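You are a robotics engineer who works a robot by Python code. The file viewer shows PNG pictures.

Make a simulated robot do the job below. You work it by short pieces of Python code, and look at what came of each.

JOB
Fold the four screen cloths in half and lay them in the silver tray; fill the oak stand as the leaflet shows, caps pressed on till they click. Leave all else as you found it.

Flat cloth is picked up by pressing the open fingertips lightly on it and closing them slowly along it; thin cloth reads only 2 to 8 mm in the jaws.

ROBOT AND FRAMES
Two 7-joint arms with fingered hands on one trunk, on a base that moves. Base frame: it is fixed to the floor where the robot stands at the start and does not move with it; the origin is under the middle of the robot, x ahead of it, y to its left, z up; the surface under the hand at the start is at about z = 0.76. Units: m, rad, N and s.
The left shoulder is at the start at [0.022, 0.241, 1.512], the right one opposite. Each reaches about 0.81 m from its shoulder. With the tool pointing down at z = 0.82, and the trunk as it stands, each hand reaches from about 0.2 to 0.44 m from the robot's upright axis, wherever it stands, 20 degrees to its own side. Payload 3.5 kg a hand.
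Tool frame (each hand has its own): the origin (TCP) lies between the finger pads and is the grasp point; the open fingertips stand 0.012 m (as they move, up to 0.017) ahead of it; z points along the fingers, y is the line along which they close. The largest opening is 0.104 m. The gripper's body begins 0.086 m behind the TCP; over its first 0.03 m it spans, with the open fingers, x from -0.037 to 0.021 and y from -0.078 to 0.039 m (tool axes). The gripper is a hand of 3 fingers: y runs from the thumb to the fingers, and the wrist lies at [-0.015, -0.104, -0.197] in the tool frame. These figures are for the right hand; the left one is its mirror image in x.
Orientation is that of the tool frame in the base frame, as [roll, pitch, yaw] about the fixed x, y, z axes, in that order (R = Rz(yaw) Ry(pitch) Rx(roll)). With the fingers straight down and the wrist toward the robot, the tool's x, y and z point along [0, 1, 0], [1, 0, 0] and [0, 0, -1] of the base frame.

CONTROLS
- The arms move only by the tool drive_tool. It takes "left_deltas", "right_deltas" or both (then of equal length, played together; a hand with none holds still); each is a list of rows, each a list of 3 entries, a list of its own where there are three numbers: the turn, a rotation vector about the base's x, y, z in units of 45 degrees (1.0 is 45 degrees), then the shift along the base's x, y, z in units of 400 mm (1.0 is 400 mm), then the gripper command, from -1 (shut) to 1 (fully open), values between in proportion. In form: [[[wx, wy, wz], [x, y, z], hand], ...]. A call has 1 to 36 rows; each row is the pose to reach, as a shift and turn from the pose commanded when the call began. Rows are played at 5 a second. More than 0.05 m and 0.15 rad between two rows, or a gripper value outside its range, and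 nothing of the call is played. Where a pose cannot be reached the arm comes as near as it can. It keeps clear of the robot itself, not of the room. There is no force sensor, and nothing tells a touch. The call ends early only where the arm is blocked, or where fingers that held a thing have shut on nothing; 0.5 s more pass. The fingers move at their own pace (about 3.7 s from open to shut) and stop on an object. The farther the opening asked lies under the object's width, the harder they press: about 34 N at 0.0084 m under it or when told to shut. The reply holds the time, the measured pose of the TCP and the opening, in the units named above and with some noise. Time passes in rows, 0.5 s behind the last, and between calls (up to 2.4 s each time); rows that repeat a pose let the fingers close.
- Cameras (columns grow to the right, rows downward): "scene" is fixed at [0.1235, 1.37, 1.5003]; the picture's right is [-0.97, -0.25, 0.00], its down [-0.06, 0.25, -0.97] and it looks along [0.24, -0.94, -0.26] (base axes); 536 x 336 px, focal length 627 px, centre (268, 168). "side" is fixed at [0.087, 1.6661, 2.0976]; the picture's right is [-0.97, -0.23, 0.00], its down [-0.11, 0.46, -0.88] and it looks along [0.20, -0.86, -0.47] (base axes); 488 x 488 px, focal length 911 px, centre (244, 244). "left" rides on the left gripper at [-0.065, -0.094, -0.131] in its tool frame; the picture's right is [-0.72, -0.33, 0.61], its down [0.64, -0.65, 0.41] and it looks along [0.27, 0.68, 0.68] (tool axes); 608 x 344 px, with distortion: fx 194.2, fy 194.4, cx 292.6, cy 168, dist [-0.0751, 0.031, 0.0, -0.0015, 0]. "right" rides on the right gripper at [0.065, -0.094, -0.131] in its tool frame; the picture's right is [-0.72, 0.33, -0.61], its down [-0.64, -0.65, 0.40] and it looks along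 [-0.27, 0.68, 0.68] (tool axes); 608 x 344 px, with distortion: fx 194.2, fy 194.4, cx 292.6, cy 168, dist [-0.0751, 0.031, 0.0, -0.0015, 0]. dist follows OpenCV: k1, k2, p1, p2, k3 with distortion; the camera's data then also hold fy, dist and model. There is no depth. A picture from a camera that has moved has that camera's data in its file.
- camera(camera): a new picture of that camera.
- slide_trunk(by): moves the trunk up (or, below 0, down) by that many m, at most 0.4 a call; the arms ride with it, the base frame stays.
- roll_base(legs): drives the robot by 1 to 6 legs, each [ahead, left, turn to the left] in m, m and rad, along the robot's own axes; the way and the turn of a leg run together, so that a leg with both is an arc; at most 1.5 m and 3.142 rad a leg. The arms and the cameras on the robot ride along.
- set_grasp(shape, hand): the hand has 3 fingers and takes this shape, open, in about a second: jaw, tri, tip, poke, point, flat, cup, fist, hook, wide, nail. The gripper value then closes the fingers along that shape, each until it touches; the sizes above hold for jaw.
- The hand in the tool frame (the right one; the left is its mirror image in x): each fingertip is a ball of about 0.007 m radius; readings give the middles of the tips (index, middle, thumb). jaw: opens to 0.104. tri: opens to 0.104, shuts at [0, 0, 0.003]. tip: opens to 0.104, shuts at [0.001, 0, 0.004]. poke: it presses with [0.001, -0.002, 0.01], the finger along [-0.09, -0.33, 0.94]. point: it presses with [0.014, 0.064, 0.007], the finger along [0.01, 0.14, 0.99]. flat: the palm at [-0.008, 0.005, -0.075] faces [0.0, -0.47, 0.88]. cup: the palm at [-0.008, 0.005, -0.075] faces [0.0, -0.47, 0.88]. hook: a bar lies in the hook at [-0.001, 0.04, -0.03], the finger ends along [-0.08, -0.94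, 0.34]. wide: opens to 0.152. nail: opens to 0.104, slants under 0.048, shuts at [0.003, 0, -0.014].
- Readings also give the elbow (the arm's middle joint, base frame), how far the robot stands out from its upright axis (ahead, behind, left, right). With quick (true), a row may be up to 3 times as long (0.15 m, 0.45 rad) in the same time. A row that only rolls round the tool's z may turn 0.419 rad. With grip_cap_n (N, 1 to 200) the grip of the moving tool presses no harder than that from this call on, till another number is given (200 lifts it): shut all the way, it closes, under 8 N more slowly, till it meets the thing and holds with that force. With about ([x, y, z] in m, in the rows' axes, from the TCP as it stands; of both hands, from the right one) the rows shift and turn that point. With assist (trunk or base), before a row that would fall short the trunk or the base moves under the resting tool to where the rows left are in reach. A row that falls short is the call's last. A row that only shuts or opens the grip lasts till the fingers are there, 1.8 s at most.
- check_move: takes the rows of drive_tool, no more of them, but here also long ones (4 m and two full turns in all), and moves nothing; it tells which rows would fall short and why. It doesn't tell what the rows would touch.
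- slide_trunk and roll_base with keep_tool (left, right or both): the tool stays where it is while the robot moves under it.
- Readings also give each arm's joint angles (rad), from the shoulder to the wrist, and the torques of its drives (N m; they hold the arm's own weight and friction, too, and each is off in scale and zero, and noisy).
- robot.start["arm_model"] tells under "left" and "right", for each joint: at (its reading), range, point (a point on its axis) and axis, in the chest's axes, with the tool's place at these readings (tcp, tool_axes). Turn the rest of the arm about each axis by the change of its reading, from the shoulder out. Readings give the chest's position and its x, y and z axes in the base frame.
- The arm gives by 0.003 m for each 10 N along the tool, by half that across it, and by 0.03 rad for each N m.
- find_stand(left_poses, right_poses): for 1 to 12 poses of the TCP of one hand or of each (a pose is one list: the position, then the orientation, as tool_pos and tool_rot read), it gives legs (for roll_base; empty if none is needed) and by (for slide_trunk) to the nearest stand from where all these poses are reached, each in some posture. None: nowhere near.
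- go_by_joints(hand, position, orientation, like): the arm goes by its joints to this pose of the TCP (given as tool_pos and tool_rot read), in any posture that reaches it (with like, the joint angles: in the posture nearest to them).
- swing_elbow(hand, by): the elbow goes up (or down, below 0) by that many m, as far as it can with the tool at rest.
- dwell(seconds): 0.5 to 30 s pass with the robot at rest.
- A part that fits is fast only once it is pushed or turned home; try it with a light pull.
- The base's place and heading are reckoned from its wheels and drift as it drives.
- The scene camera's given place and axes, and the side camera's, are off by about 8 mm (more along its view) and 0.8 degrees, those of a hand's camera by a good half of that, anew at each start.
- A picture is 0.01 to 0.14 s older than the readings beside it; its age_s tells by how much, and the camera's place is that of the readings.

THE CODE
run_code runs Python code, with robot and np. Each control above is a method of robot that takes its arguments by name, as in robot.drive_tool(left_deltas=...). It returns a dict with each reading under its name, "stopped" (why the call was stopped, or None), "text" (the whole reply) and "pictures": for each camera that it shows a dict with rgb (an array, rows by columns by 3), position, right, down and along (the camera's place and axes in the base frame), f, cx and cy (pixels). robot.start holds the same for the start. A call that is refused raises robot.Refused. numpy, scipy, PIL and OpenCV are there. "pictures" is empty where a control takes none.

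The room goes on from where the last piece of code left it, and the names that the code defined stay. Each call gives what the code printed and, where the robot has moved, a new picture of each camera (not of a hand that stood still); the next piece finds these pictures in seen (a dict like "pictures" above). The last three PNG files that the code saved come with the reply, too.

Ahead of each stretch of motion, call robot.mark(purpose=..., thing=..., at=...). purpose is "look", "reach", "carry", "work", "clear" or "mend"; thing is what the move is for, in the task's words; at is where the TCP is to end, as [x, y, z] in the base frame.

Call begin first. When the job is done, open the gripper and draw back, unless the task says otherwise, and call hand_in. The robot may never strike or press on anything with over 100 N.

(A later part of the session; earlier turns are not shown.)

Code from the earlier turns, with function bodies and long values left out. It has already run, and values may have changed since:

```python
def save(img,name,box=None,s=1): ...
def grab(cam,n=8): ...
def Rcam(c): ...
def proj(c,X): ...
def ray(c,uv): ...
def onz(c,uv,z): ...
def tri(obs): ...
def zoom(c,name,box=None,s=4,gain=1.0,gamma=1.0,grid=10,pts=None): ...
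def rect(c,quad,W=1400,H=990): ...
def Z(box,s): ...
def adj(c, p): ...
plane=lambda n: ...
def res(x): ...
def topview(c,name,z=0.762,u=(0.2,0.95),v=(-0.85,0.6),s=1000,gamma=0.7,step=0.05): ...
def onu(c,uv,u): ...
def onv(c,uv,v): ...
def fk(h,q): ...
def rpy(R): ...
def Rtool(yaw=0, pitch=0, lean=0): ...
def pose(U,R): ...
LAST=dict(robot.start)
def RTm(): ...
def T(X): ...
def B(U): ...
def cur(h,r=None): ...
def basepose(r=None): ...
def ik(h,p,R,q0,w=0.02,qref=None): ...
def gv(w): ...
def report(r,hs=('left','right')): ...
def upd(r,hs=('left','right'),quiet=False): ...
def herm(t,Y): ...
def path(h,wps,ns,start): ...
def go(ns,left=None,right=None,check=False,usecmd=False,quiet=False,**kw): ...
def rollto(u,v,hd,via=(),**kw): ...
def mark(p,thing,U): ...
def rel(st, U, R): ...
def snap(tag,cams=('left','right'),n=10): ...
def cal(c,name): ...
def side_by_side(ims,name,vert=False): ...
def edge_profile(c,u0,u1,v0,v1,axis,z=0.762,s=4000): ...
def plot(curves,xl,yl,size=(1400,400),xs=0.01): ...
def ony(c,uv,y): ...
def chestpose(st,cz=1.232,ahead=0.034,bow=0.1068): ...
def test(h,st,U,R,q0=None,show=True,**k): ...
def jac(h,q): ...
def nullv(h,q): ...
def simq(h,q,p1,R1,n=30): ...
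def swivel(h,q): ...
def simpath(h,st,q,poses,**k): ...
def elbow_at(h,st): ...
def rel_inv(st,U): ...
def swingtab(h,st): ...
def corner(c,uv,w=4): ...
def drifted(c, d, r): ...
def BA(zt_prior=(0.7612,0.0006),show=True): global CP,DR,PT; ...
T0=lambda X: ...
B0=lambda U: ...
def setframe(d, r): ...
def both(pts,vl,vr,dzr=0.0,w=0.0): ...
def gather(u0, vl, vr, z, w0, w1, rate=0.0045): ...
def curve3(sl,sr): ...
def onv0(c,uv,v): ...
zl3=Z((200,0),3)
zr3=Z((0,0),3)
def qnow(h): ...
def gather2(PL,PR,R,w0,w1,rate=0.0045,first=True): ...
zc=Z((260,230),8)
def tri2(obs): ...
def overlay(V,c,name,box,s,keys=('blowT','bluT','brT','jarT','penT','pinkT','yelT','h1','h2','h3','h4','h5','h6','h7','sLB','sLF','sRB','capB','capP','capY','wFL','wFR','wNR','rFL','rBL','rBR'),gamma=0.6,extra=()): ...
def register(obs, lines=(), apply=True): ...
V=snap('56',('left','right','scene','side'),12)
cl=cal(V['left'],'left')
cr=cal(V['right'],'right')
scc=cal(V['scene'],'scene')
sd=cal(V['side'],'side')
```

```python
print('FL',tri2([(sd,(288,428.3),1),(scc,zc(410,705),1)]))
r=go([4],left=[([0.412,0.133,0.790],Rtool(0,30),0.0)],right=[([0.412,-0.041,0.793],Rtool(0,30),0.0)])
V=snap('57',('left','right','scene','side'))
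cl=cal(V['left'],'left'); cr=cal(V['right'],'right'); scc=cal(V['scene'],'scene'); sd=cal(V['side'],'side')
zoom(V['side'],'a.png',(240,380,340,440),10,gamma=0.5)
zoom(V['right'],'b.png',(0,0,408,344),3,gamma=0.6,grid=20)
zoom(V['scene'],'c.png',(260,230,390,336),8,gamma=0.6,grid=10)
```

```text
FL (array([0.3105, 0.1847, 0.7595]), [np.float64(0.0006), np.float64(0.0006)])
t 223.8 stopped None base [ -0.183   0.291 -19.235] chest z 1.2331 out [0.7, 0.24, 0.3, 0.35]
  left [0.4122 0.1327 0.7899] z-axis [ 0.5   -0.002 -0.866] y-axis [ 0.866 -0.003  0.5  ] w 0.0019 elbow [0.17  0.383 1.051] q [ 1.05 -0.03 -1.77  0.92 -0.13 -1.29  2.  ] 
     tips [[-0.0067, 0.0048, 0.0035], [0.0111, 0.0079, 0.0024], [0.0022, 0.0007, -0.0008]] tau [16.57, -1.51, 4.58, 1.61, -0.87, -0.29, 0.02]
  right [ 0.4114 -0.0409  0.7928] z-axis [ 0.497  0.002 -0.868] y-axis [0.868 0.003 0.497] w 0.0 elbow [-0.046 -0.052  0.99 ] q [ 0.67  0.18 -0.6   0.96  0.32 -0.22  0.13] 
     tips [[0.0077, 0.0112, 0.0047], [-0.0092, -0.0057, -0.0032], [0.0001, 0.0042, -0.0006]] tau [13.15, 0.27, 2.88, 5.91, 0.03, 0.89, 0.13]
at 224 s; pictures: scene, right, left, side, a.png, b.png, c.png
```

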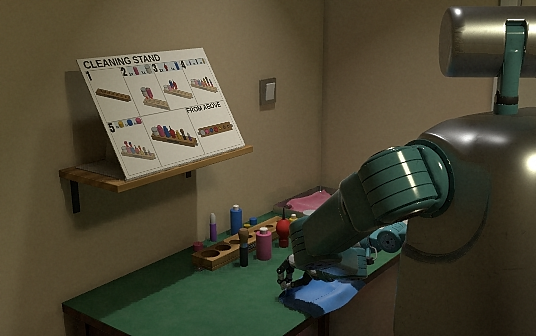

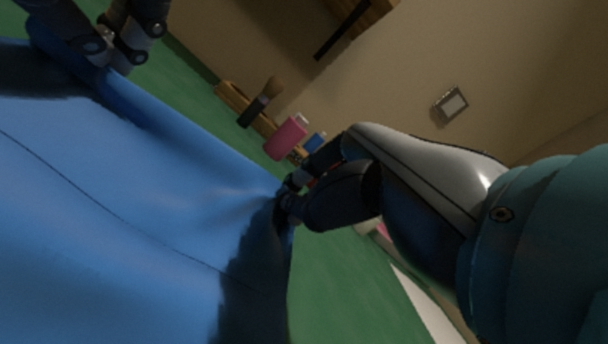

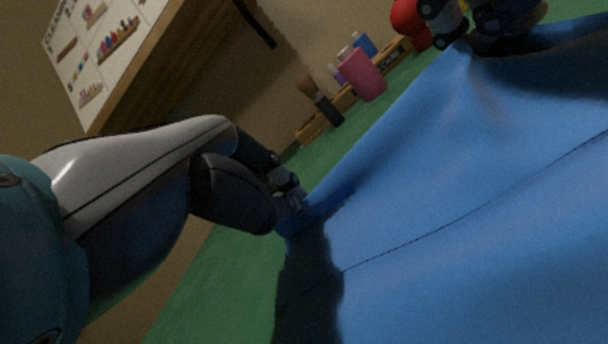

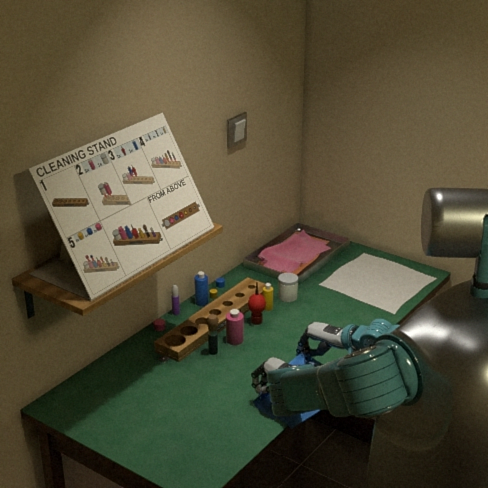

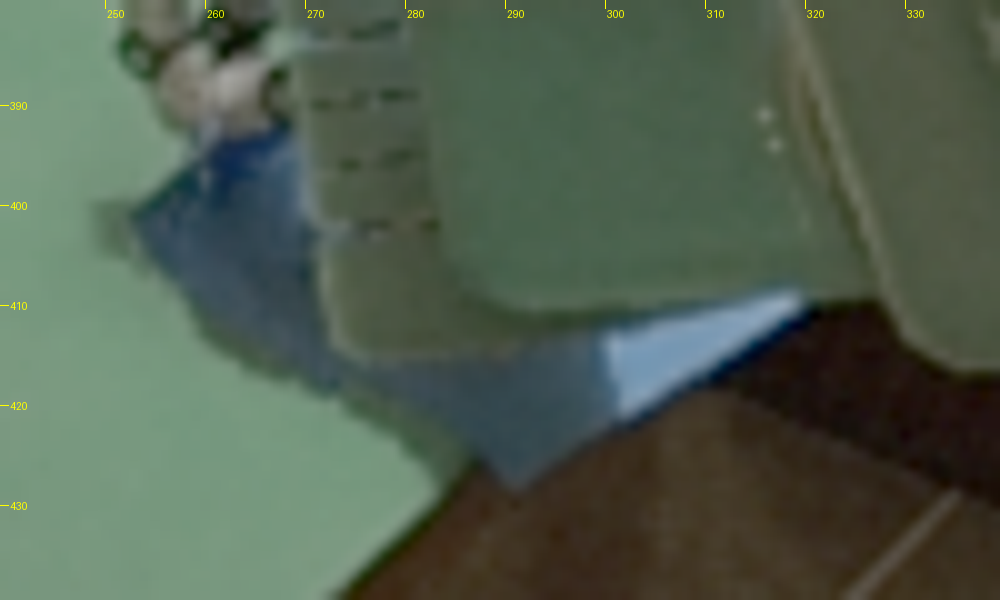

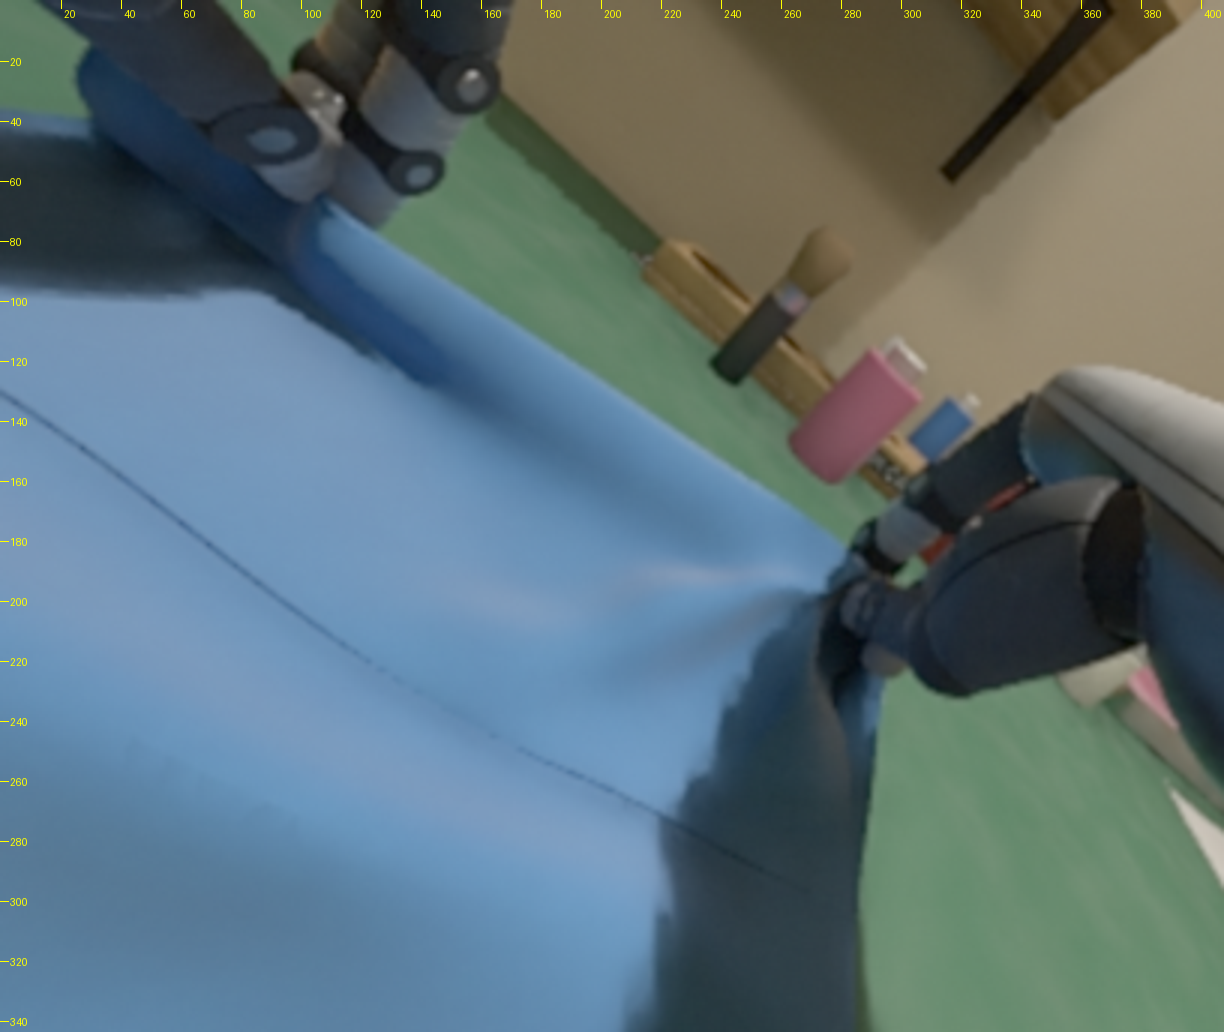

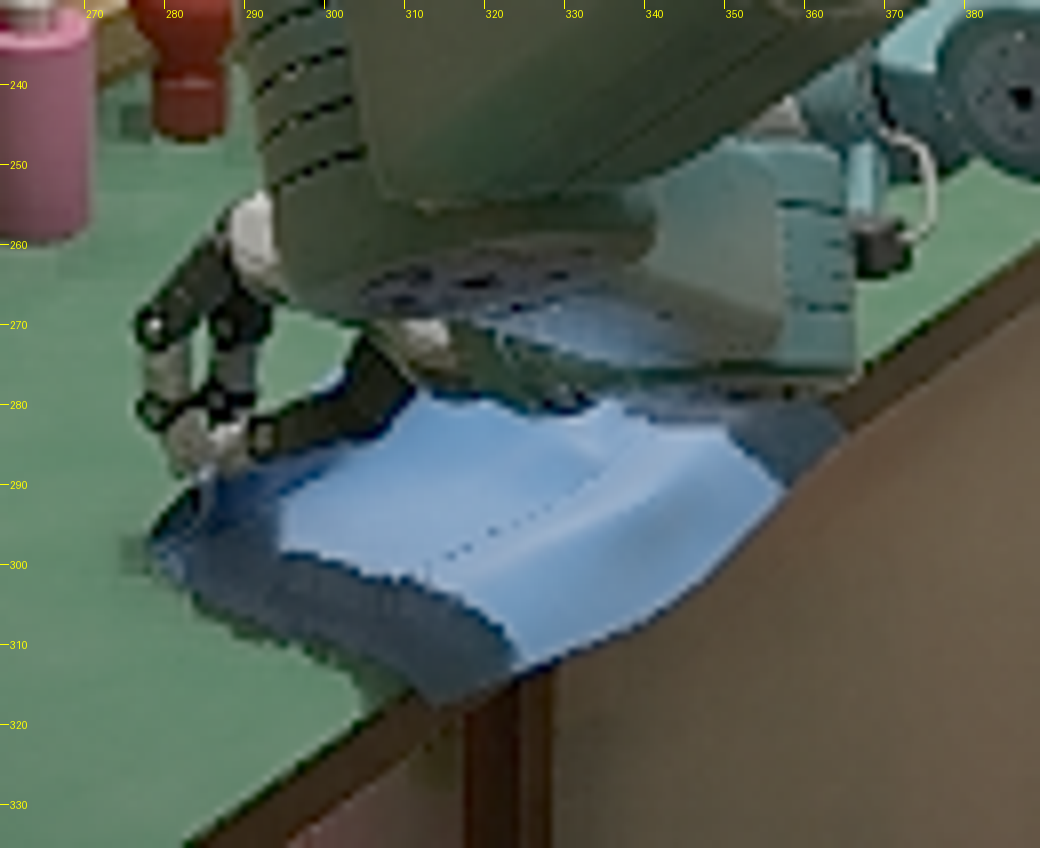

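```python
mark('mend','blue screen cloth',[0.29,-0.043,0.785])
L=[([0.412,0.133,0.792],Rtool(0,30),0.030),([0.400,0.138,0.830],Rtool(0,34),0.040),([0.325,0.150,0.825],Rtool(0,42),0.054),([0.290,0.154,0.785],Rtool(0,46),0.060)]
R=[([0.412,-0.041,0.795],Rtool(0,30),0.030),([0.400,-0.041,0.833],Rtool(0,34),0.040),([0.325,-0.043,0.825],Rtool(0,42),0.054),([0.290,-0.043,0.785],Rtool(0,46),0.060)]
r=go([5,3,3,3],left=L,right=R)
V=snap('58',('left','right','scene','side'))
cl=cal(V['left'],'left'); cr=cal(V['right'],'right'); scc=cal(V['scene'],'scene'); sd=cal(V['side'],'side')
zoom(V['left'],'a.png',(200,0,608,344),3,gamma=0.6,grid=20)
zoom(V['right'],'b.png',(0,0,408,344),3,gamma=0.6,grid=20)
zoom(V['scene'],'c.png',(260,230,390,336),8,gamma=0.6,grid=10)
```

```text
t 227.5 stopped None base [ -0.183   0.291 -19.235] chest z 1.2329 out [0.6, 0.24, 0.3, 0.39]
  left [0.2906 0.1542 0.7853] z-axis [ 0.724  0.001 -0.69 ] y-axis [0.69  0.008 0.724] w 0.0589 elbow [0.127 0.393 1.004] q [ 0.86 -0.05 -1.95  1.13 -0.46 -1.78  2.16] 
     tips [[-0.0051, 0.0365, 0.0042], [0.011, 0.0368, 0.0041], [-0.0001, -0.0363, 0.0022]] tau [11.62, -2.56, 4.08, 2.57, -0.82, -0.35, 0.04]
  right [ 0.2907 -0.0423  0.7846] z-axis [ 0.725  0.001 -0.688] y-axis [0.688 0.001 0.725] w 0.0577 elbow [-0.186 -0.044  0.941] q [ 0.17  0.29 -0.39  1.36  0.17  0.14  0.13] 
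     tips [[0.0064, 0.0353, 0.0046], [-0.0114, 0.0372, 0.0042], [-0.001, -0.037, 0.0032]] tau [7.73, 0.97, 2.21, 6.35, 0.08, 0.86, 0.1]
at 228 s; pictures: scene, right, left, side, a.png, b.png, c.png
```

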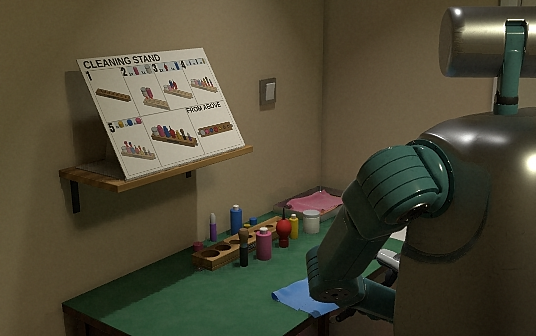

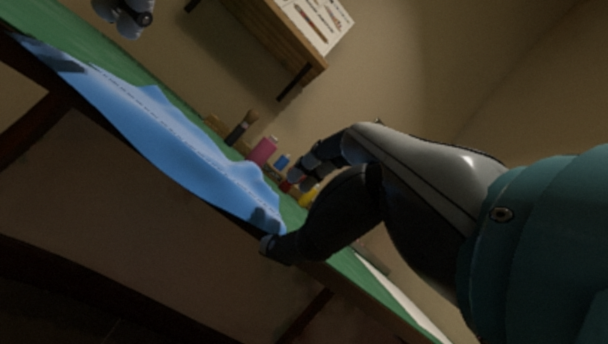

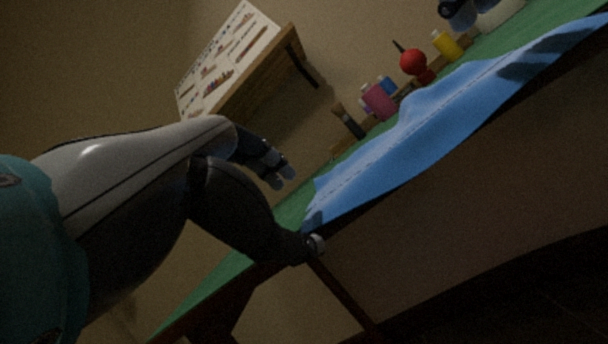

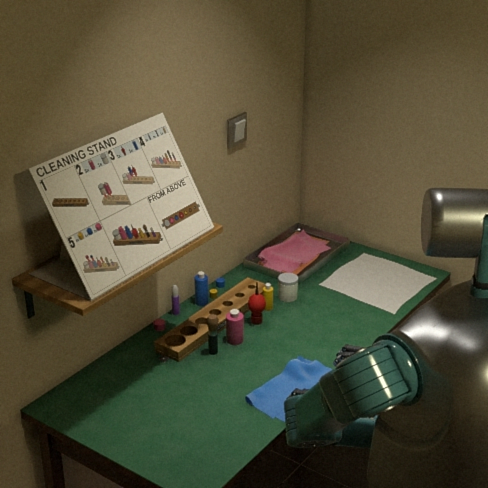

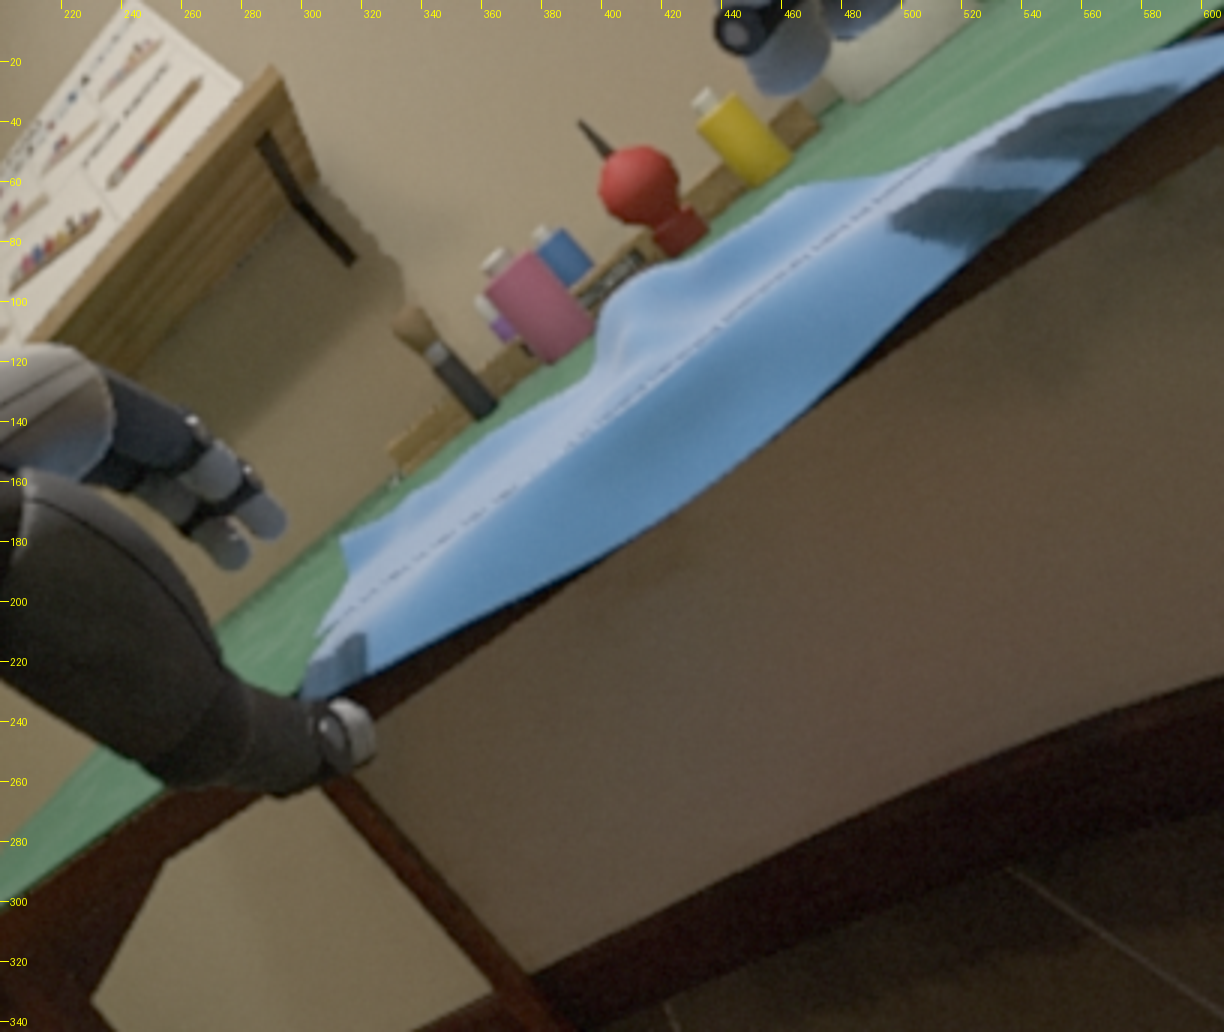

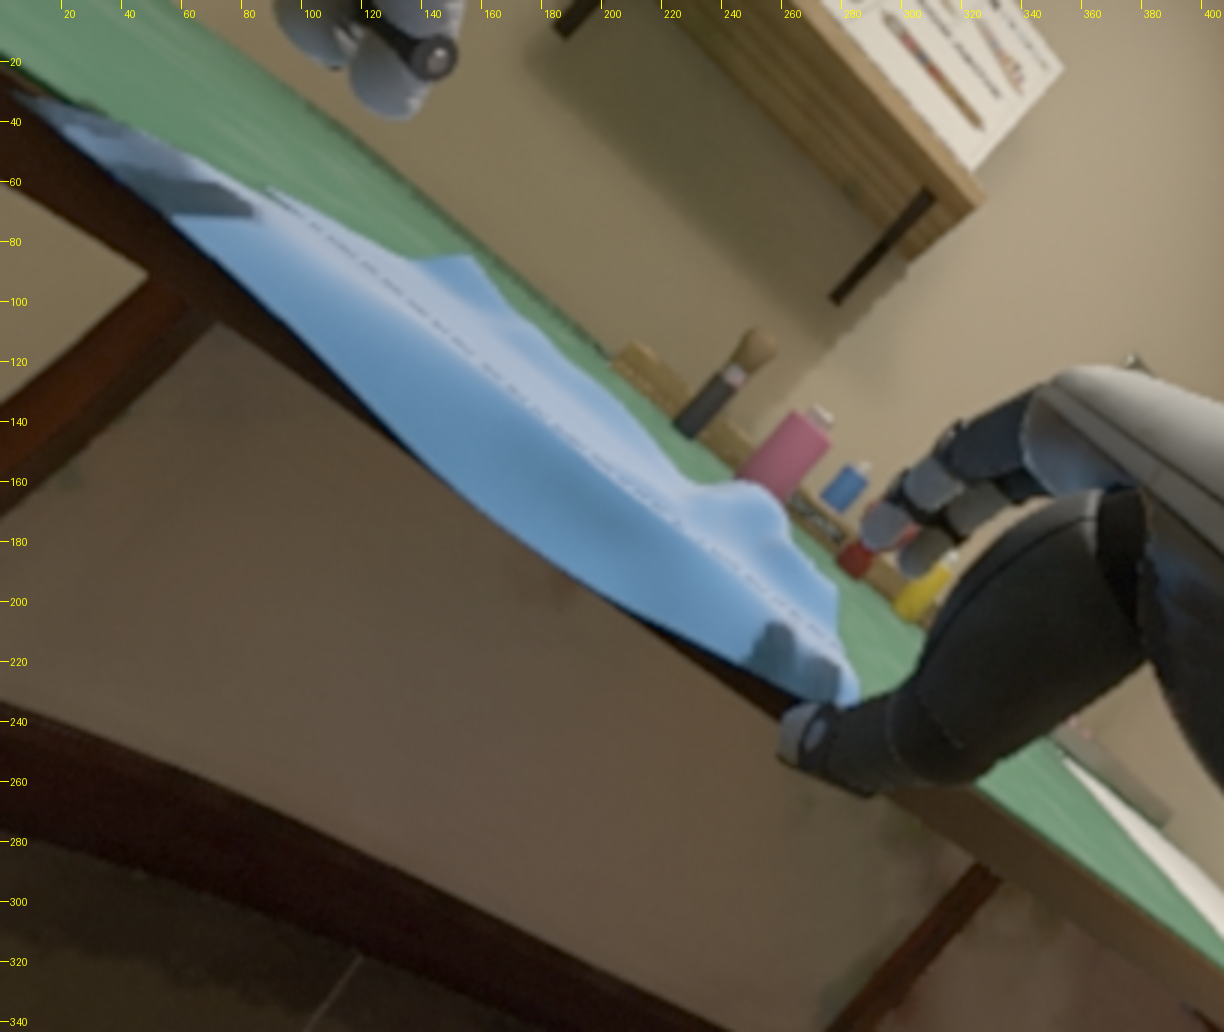

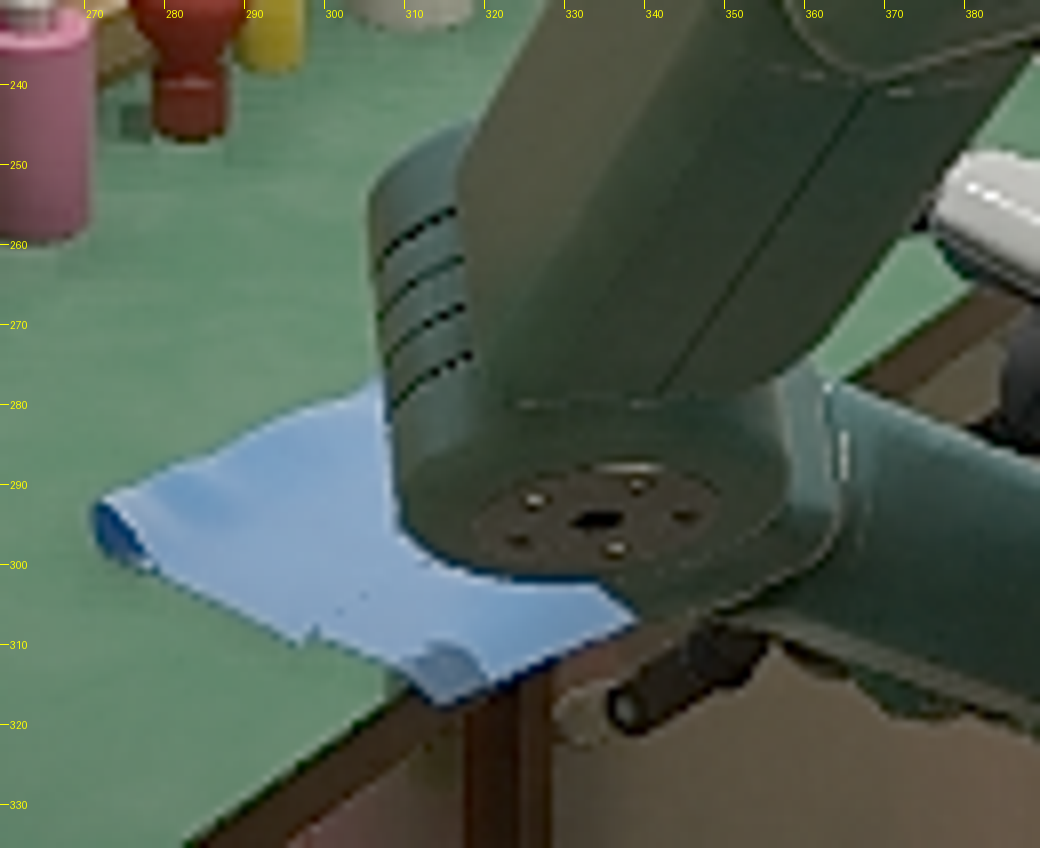

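```python
def dense(P,n=20): return np.array([np.array(P[i])*(1-t)+np.array(P[i+1])*t for i in range(len(P)-1) for t in np.linspace(0,1,n,endpoint=False)])
print('FL',tri2([(cr,zr3(12,92),0),(scc,zc(440,708),1)]))
SE=dense([(435,707),(515,672),(580,648),(645,622),(705,582),(750,533),(788,490),(852,432)])
for cam,zz,P in ((cl,zl3,[(340,697),(400,668),(500,612),(600,558),(700,495),(800,415),(900,325),(1000,237),(1100,160),(1160,115),(1220,72)]),(cr,zr3,[(60,128),(120,180),(175,222),(300,338),(450,487),(600,592),(700,652),(790,702)])):
    for p in P:
        best=min(((sum(e),tuple(X)) for X,e in (tri2([(cam,zz(*p),0),(scc,zc(*s),1)]) for s in SE)))
        print(p,np.round(best[1],4),round(best[0],4))
print('edge',[T(onz(cr,zr3(*p),0.76)).round(4) for p in [(10,58),(990,792),(1210,958)]],[T(onz(cl,zl3(*p),0.76)).round(4) for p in [(10,900),(160,790),(1190,30)]])
```

```text
FL (array([0.3055, 0.177 , 0.7565]), [np.float64(0.0002), np.float64(0.0002)])
(340, 697) [0.3143 0.166  0.7489] 0.001
(400, 668) [0.3167 0.1445 0.7439] 0.0
(500, 612) [0.3076 0.1069 0.7431] 0.0002
(600, 558) [0.3016 0.076  0.741 ] 0.0002
(700, 495) [0.3007 0.047  0.7391] 0.0002
(800, 415) [0.3    0.0181 0.7412] 0.0002
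(900, 325) [ 0.3019 -0.01    0.7443] 0.0002
(1000, 237) [ 0.3027 -0.033   0.7478] 0.0002
(1100, 160) [ 0.3023 -0.0494  0.75  ] 0.0
(1160, 115) [ 0.3018 -0.0572  0.7514] 0.0
(1220, 72) [ 0.3018 -0.064   0.7522] 0.0004
(60, 128) [0.3086 0.1727 0.7547] 0.0002
(120, 180) [0.3105 0.1632 0.7518] 0.0
(175, 222) [0.3065 0.1494 0.7523] 0.0002
(300, 338) [0.3036 0.1155 0.7476] 0.0
(450, 487) [0.2998 0.0654 0.7407] 0.0002
(600, 592) [0.2996 0.0173 0.742 ] 0.0002
(700, 652) [ 0.3033 -0.0174  0.7439] 0.0004
(790, 702) [ 0.3045 -0.0514  0.7474] 0.0004
edge [array([0.3136, 0.1875, 0.76  ]), array([ 0.3159, -0.1452,  0.76  ]), array([ 0.3115, -0.3029,  0.76  ])] [array([0.3077, 0.3365, 0.76  ]), array([0.31  , 0.2429, 0.76  ]), array([ 0.3099, -0.0728,  0.76  ])]
at 228 s; pictures: none, as the robot has not moved
```

```python
print(LAST['trunk travel left (down, up)'])
def tcp_from_F(F,R,w): return np.array(F)-(w/2+0.007)*R[:,1]-0.004*R[:,2]
def tcp_from_T(Tm,R,w): return np.array(Tm)+(w/2+0.008)*R[:,1]-0.003*R[:,2]
R55=Rtool(0,55); vl,vr=0.152,-0.046
L=[(tcp_from_F([0.318,vl,0.782],R55,0.052),R55,0.052),(tcp_from_F([0.326,vl,0.7675],R55,0.052),R55,0.052)]
R=[(tcp_from_F([0.318,vr,0.782],R55,0.052),R55,0.052),(tcp_from_F([0.326,vr,0.7675],R55,0.052),R55,0.052)]
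c=go([3,3],left=L,right=R,check=True)
```

```text
[-0.327, 0.427]
left hand would fall short: row 5, 6 (row 5: the arm would meet the robot's body; short by 0.008 m and 0.0 rad; the last pose is in reach with the trunk moved by -0.05 m; with assist the robot looks for a place from which the rows are in reach)
left fingertips at the last pose, as now bent (base frame): [[0.358, 0.014, 0.771], [0.364, 0.03, 0.771], [0.32, 0.036, 0.711]]
right fingertips at the last pose, as now bent (base frame): [[0.289, -0.159, 0.77], [0.283, -0.175, 0.771], [0.247, -0.15, 0.711]]
at 228 s; pictures: scene, side
```

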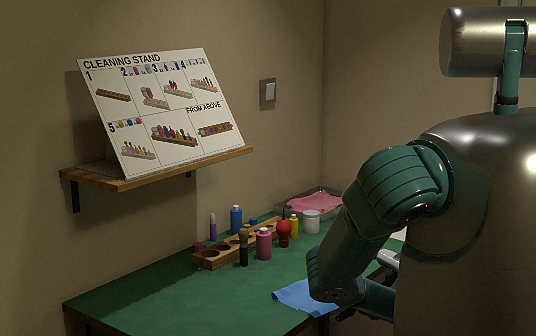

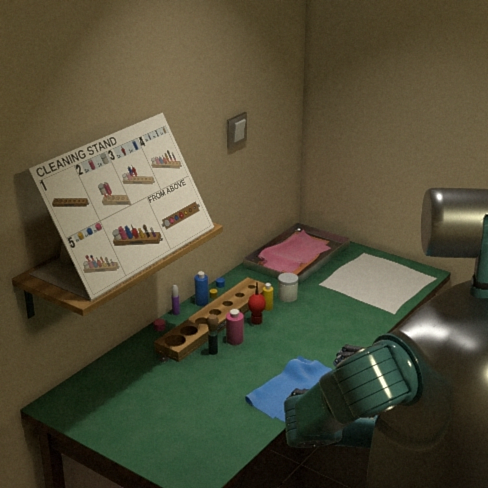

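```python
for yw,p in [(-10,52),(-15,52),(0,50),(-10,48)]:
    Rl=Rtool(yw,p)
    L=[(tcp_from_F([0.318,vl,0.782],Rl,0.052),Rl,0.052),(tcp_from_F([0.326,vl,0.7675],Rl,0.052),Rl,0.052)]
    print(yw,p); c=go([3,3],left=L,check=True)
```

```text
-10 52
every row is in reach
left fingertips at the last pose, as now bent (base frame): [[0.357, 0.014, 0.771], [0.366, 0.029, 0.771], [0.32, 0.044, 0.713]]
-15 52
every row is in reach
left fingertips at the last pose, as now bent (base frame): [[0.356, 0.015, 0.771], [0.366, 0.028, 0.771], [0.322, 0.047, 0.713]]
0 50
every row is in reach
left fingertips at the last pose, as now bent (base frame): [[0.358, 0.014, 0.77], [0.364, 0.03, 0.77], [0.315, 0.038, 0.715]]
-10 48
every row is in reach
left fingertips at the last pose, as now bent (base frame): [[0.357, 0.014, 0.77], [0.366, 0.029, 0.77], [0.317, 0.046, 0.716]]
at 228 s; pictures: scene, side
```

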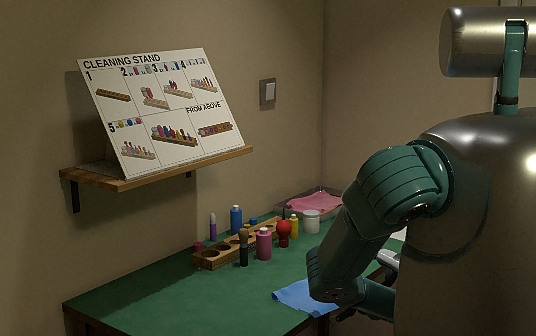

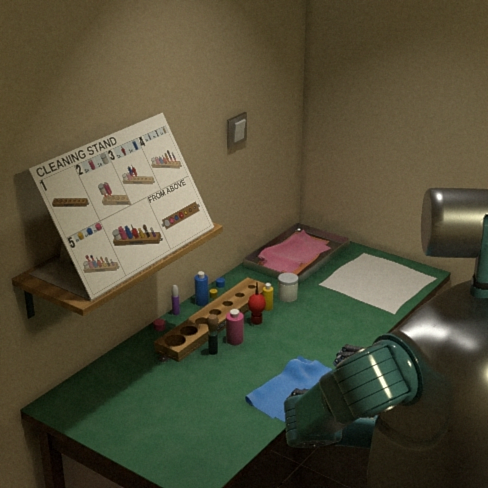

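```python
Rl=Rtool(-8,52); Rr=Rtool(0,52)
L=[(tcp_from_F([0.319,vl,0.783],Rl,0.052),Rl,0.052),(tcp_from_F([0.326,vl,0.7675],Rl,0.052),Rl,0.052)]
R=[(tcp_from_F([0.319,vr,0.783],Rr,0.052),Rr,0.052),(tcp_from_F([0.326,vr,0.7675],Rr,0.052),Rr,0.052)]
mark('mend','blue screen cloth',R[-1][0])
r=go([3,3],left=L,right=R)
V=snap('59',('left','right','scene'))
def tips(h):
    p,R=cur(h); return (np.array(LAST[h+'_fingertips'])@R.T+p).round(4)
print(tips('left'),tips('right'))
zoom(V['left'],'a.png',(230,100,430,300),5,gamma=0.55,grid=10)
zoom(V['right'],'b.png',(160,100,360,300),5,gamma=0.55,grid=10)
zoom(V['scene'],'c.png',(260,260,360,336),10,gamma=0.6,grid=10)
```

```text
t 229.2 stopped None base [ -0.183   0.291 -19.235] chest z 1.2325 out [0.6, 0.24, 0.3, 0.36]
  left [0.3023 0.1551 0.7443] z-axis [ 0.779 -0.11  -0.617] y-axis [ 0.611 -0.088  0.787] w 0.0518 elbow [0.094 0.402 0.979] q [ 0.72 -0.06 -1.91  0.86 -0.74 -1.56  2.27] 
     tips [[-0.0059, 0.0334, 0.0039], [0.0106, 0.0329, 0.0034], [0.0001, -0.0341, 0.003]] tau [11.47, -2.03, 3.13, 2.38, -0.79, -0.55, 0.01]
  right [ 0.3023 -0.0462  0.7446] z-axis [ 0.786 -0.003 -0.619] y-axis [0.619 0.004 0.786] w 0.0515 elbow [-0.146 -0.034  0.943] q [ 0.29  0.22 -0.44  0.97  0.15  0.49  0.14] 
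     tips [[0.0058, 0.0322, 0.0037], [-0.011, 0.0331, 0.0038], [0.0, -0.0336, 0.0033]] tau [8.05, 0.83, 1.93, 5.6, 0.12, 0.86, 0.09]
[[0.3249 0.1459 0.7682]
 [0.3265 0.1623 0.7681]
 [0.2838 0.1579 0.7156]] [[ 0.3251 -0.0403  0.7676]
 [ 0.3257 -0.0571  0.7683]
 [ 0.2841 -0.0463  0.7162]]
at 229 s; pictures: scene, right, left, side, a.png, b.png, c.png
```

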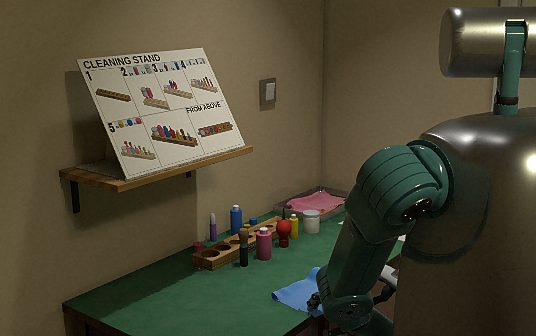

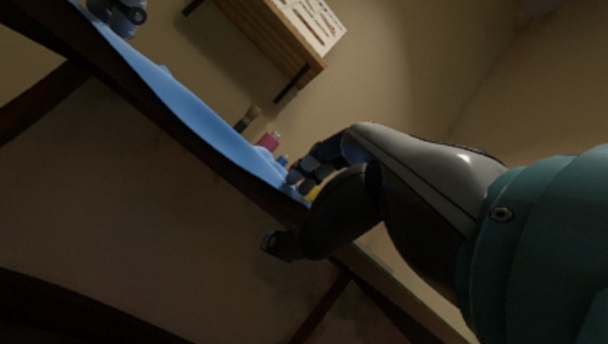

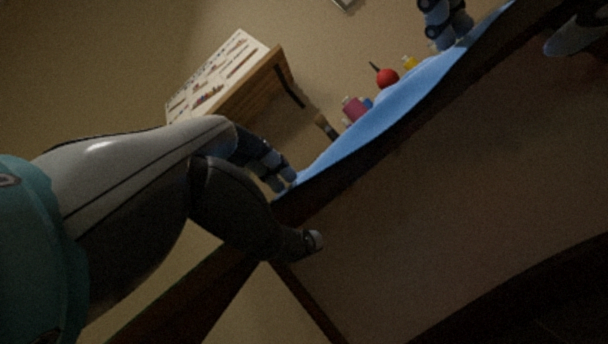

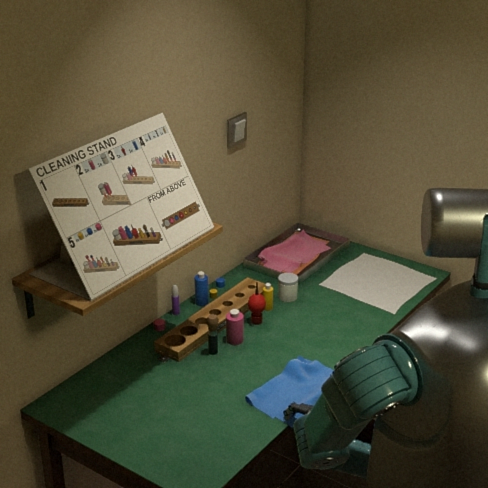

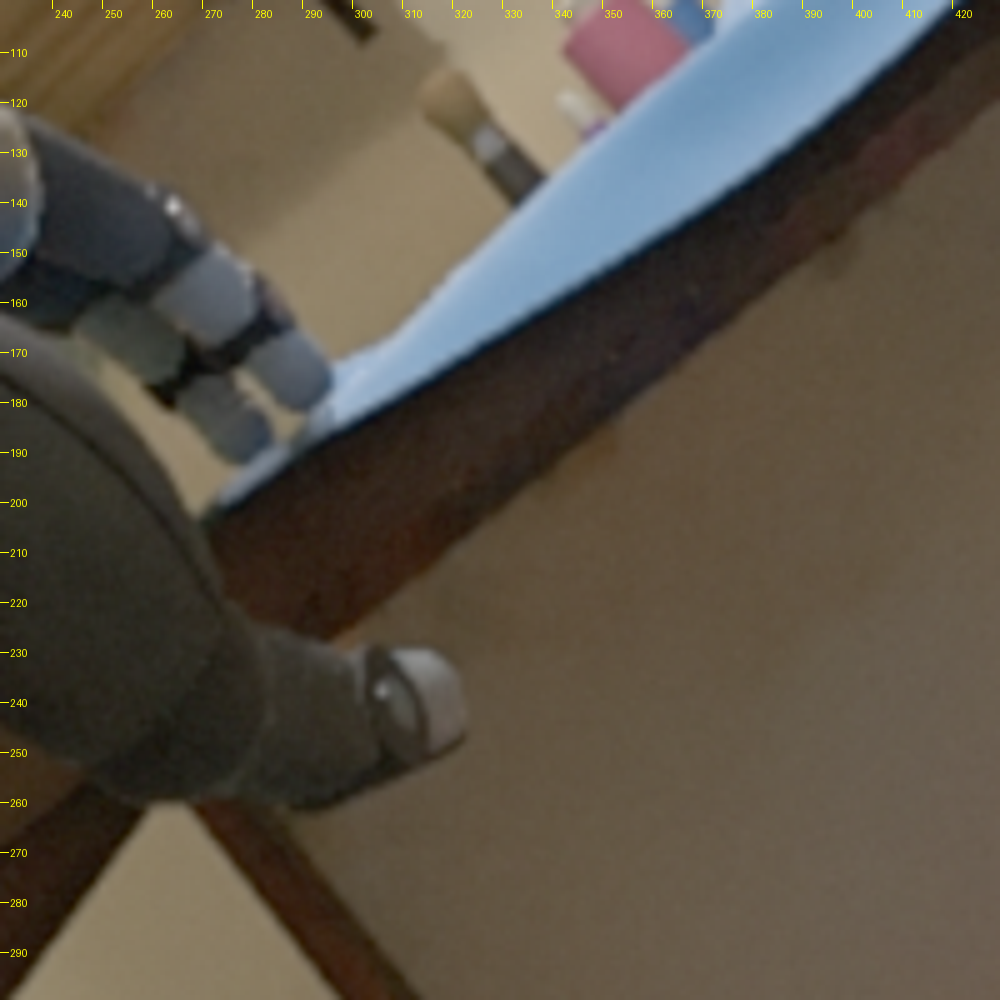

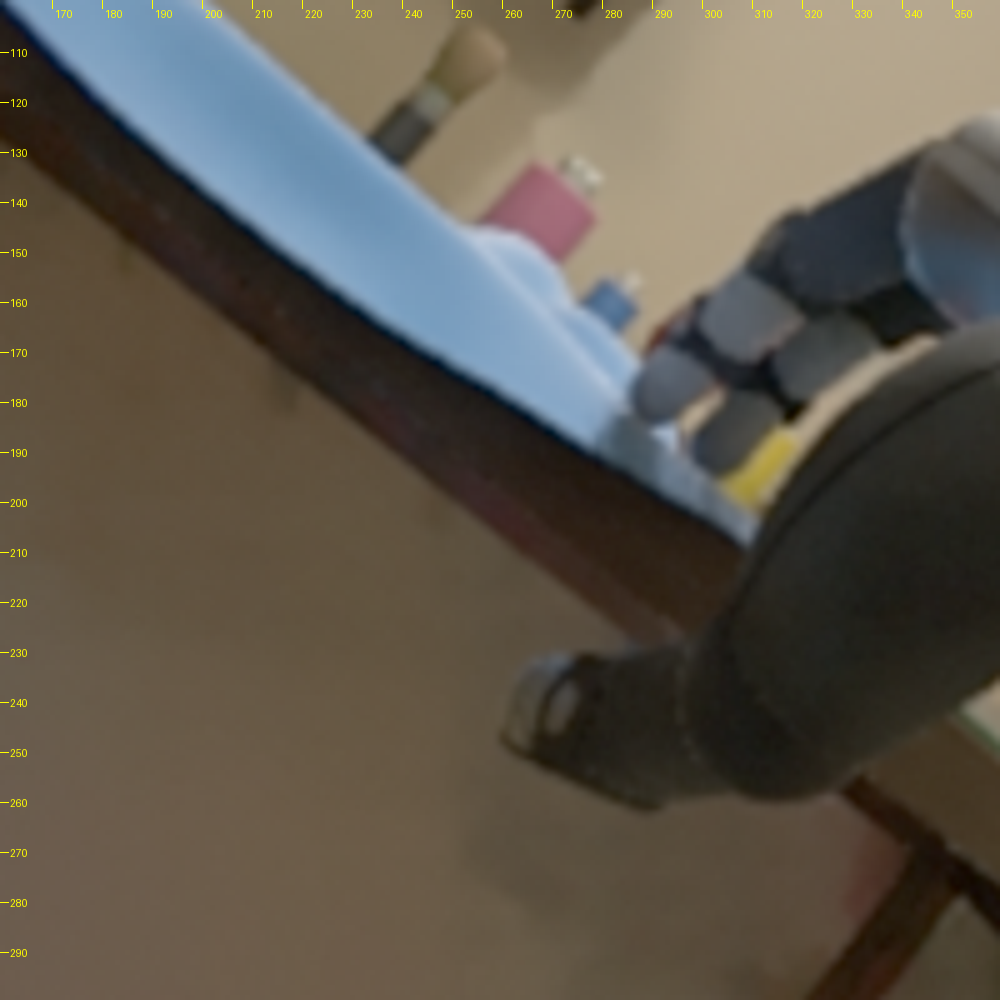

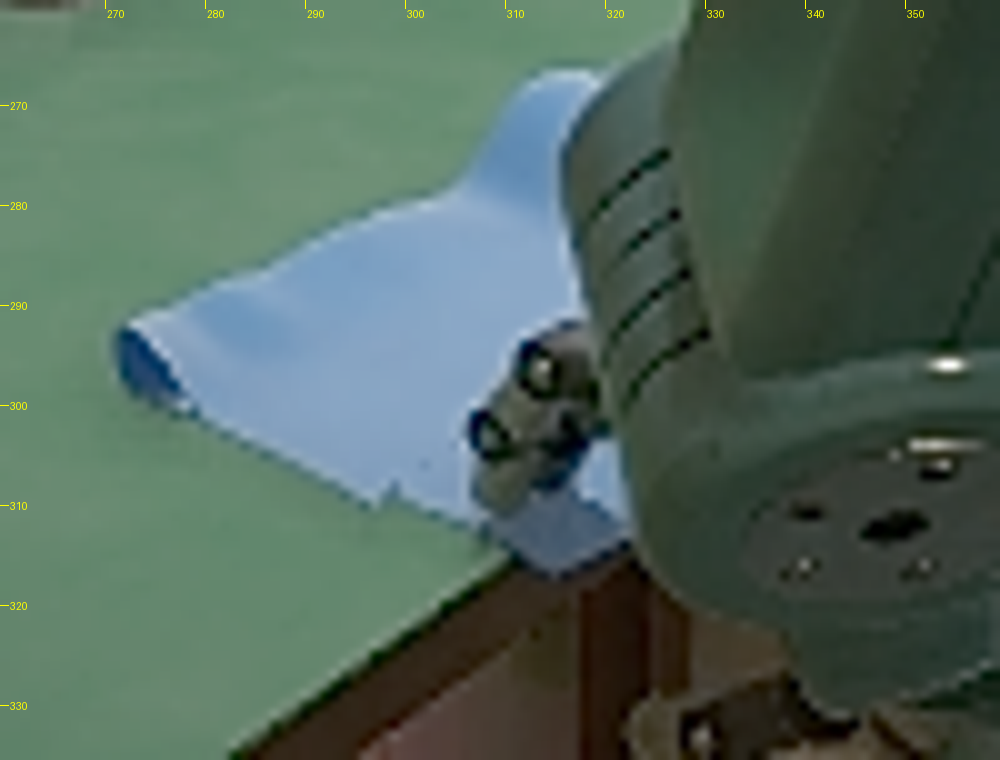

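```python
def edge_wps(v,R,steps): return [(tcp_from_F([u,v,z],R,w),R,w) for u,z,w in steps]
st=[(0.322,0.7675,0.020)]
r=go([8],left=edge_wps(vl,Rl,st),right=edge_wps(vr,Rr,st))
print(tips('left'),tips('right'))
V=snap('60',('left','right','scene'))
zoom(V['left'],'a.png',(240,140,360,260),8,gamma=0.5,grid=10)
zoom(V['right'],'b.png',(225,140,345,260),8,gamma=0.5,grid=10)
zoom(V['scene'],'c.png',(260,260,360,336),10,gamma=0.6,grid=10)
```

```text
t 231.9 stopped None base [ -0.183   0.291 -19.235] chest z 1.2328 out [0.6, 0.24, 0.3, 0.36]
  left [0.308  0.1545 0.7564] z-axis [ 0.78  -0.111 -0.616] y-axis [ 0.609 -0.088  0.788] w 0.0167 elbow [0.098 0.413 0.978] q [ 0.7  -0.01 -1.81  0.93 -0.82 -1.54  2.2 ] 
     tips [[-0.0055, 0.0182, 0.0052], [0.0108, 0.0172, 0.0038], [0.0, -0.0185, 0.0037]] tau [10.44, -2.5, 3.22, 2.16, -0.62, -0.29, 0.05]
  right [ 0.3082 -0.0465  0.7563] z-axis [ 0.79   0.002 -0.613] y-axis [0.613 0.    0.79 ] w 0.017 elbow [-0.147 -0.036  0.944] q [ 0.29  0.23 -0.44  1.01  0.15  0.46  0.14] 
     tips [[0.0061, 0.0173, 0.0038], [-0.0114, 0.0174, 0.0041], [-0.0003, -0.0173, 0.0032]] tau [8.66, 0.81, 1.79, 5.29, 0.08, 0.77, 0.08]
[[0.3223 0.1469 0.7675]
 [0.3229 0.1633 0.7676]
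 [0.2996 0.1557 0.7395]] [[ 0.3218 -0.0404  0.7676]
 [ 0.3221 -0.0579  0.7675]
 [ 0.3001 -0.0468  0.7407]]
at 232 s; pictures: scene, right, left, side, a.png, b.png, c.png
```

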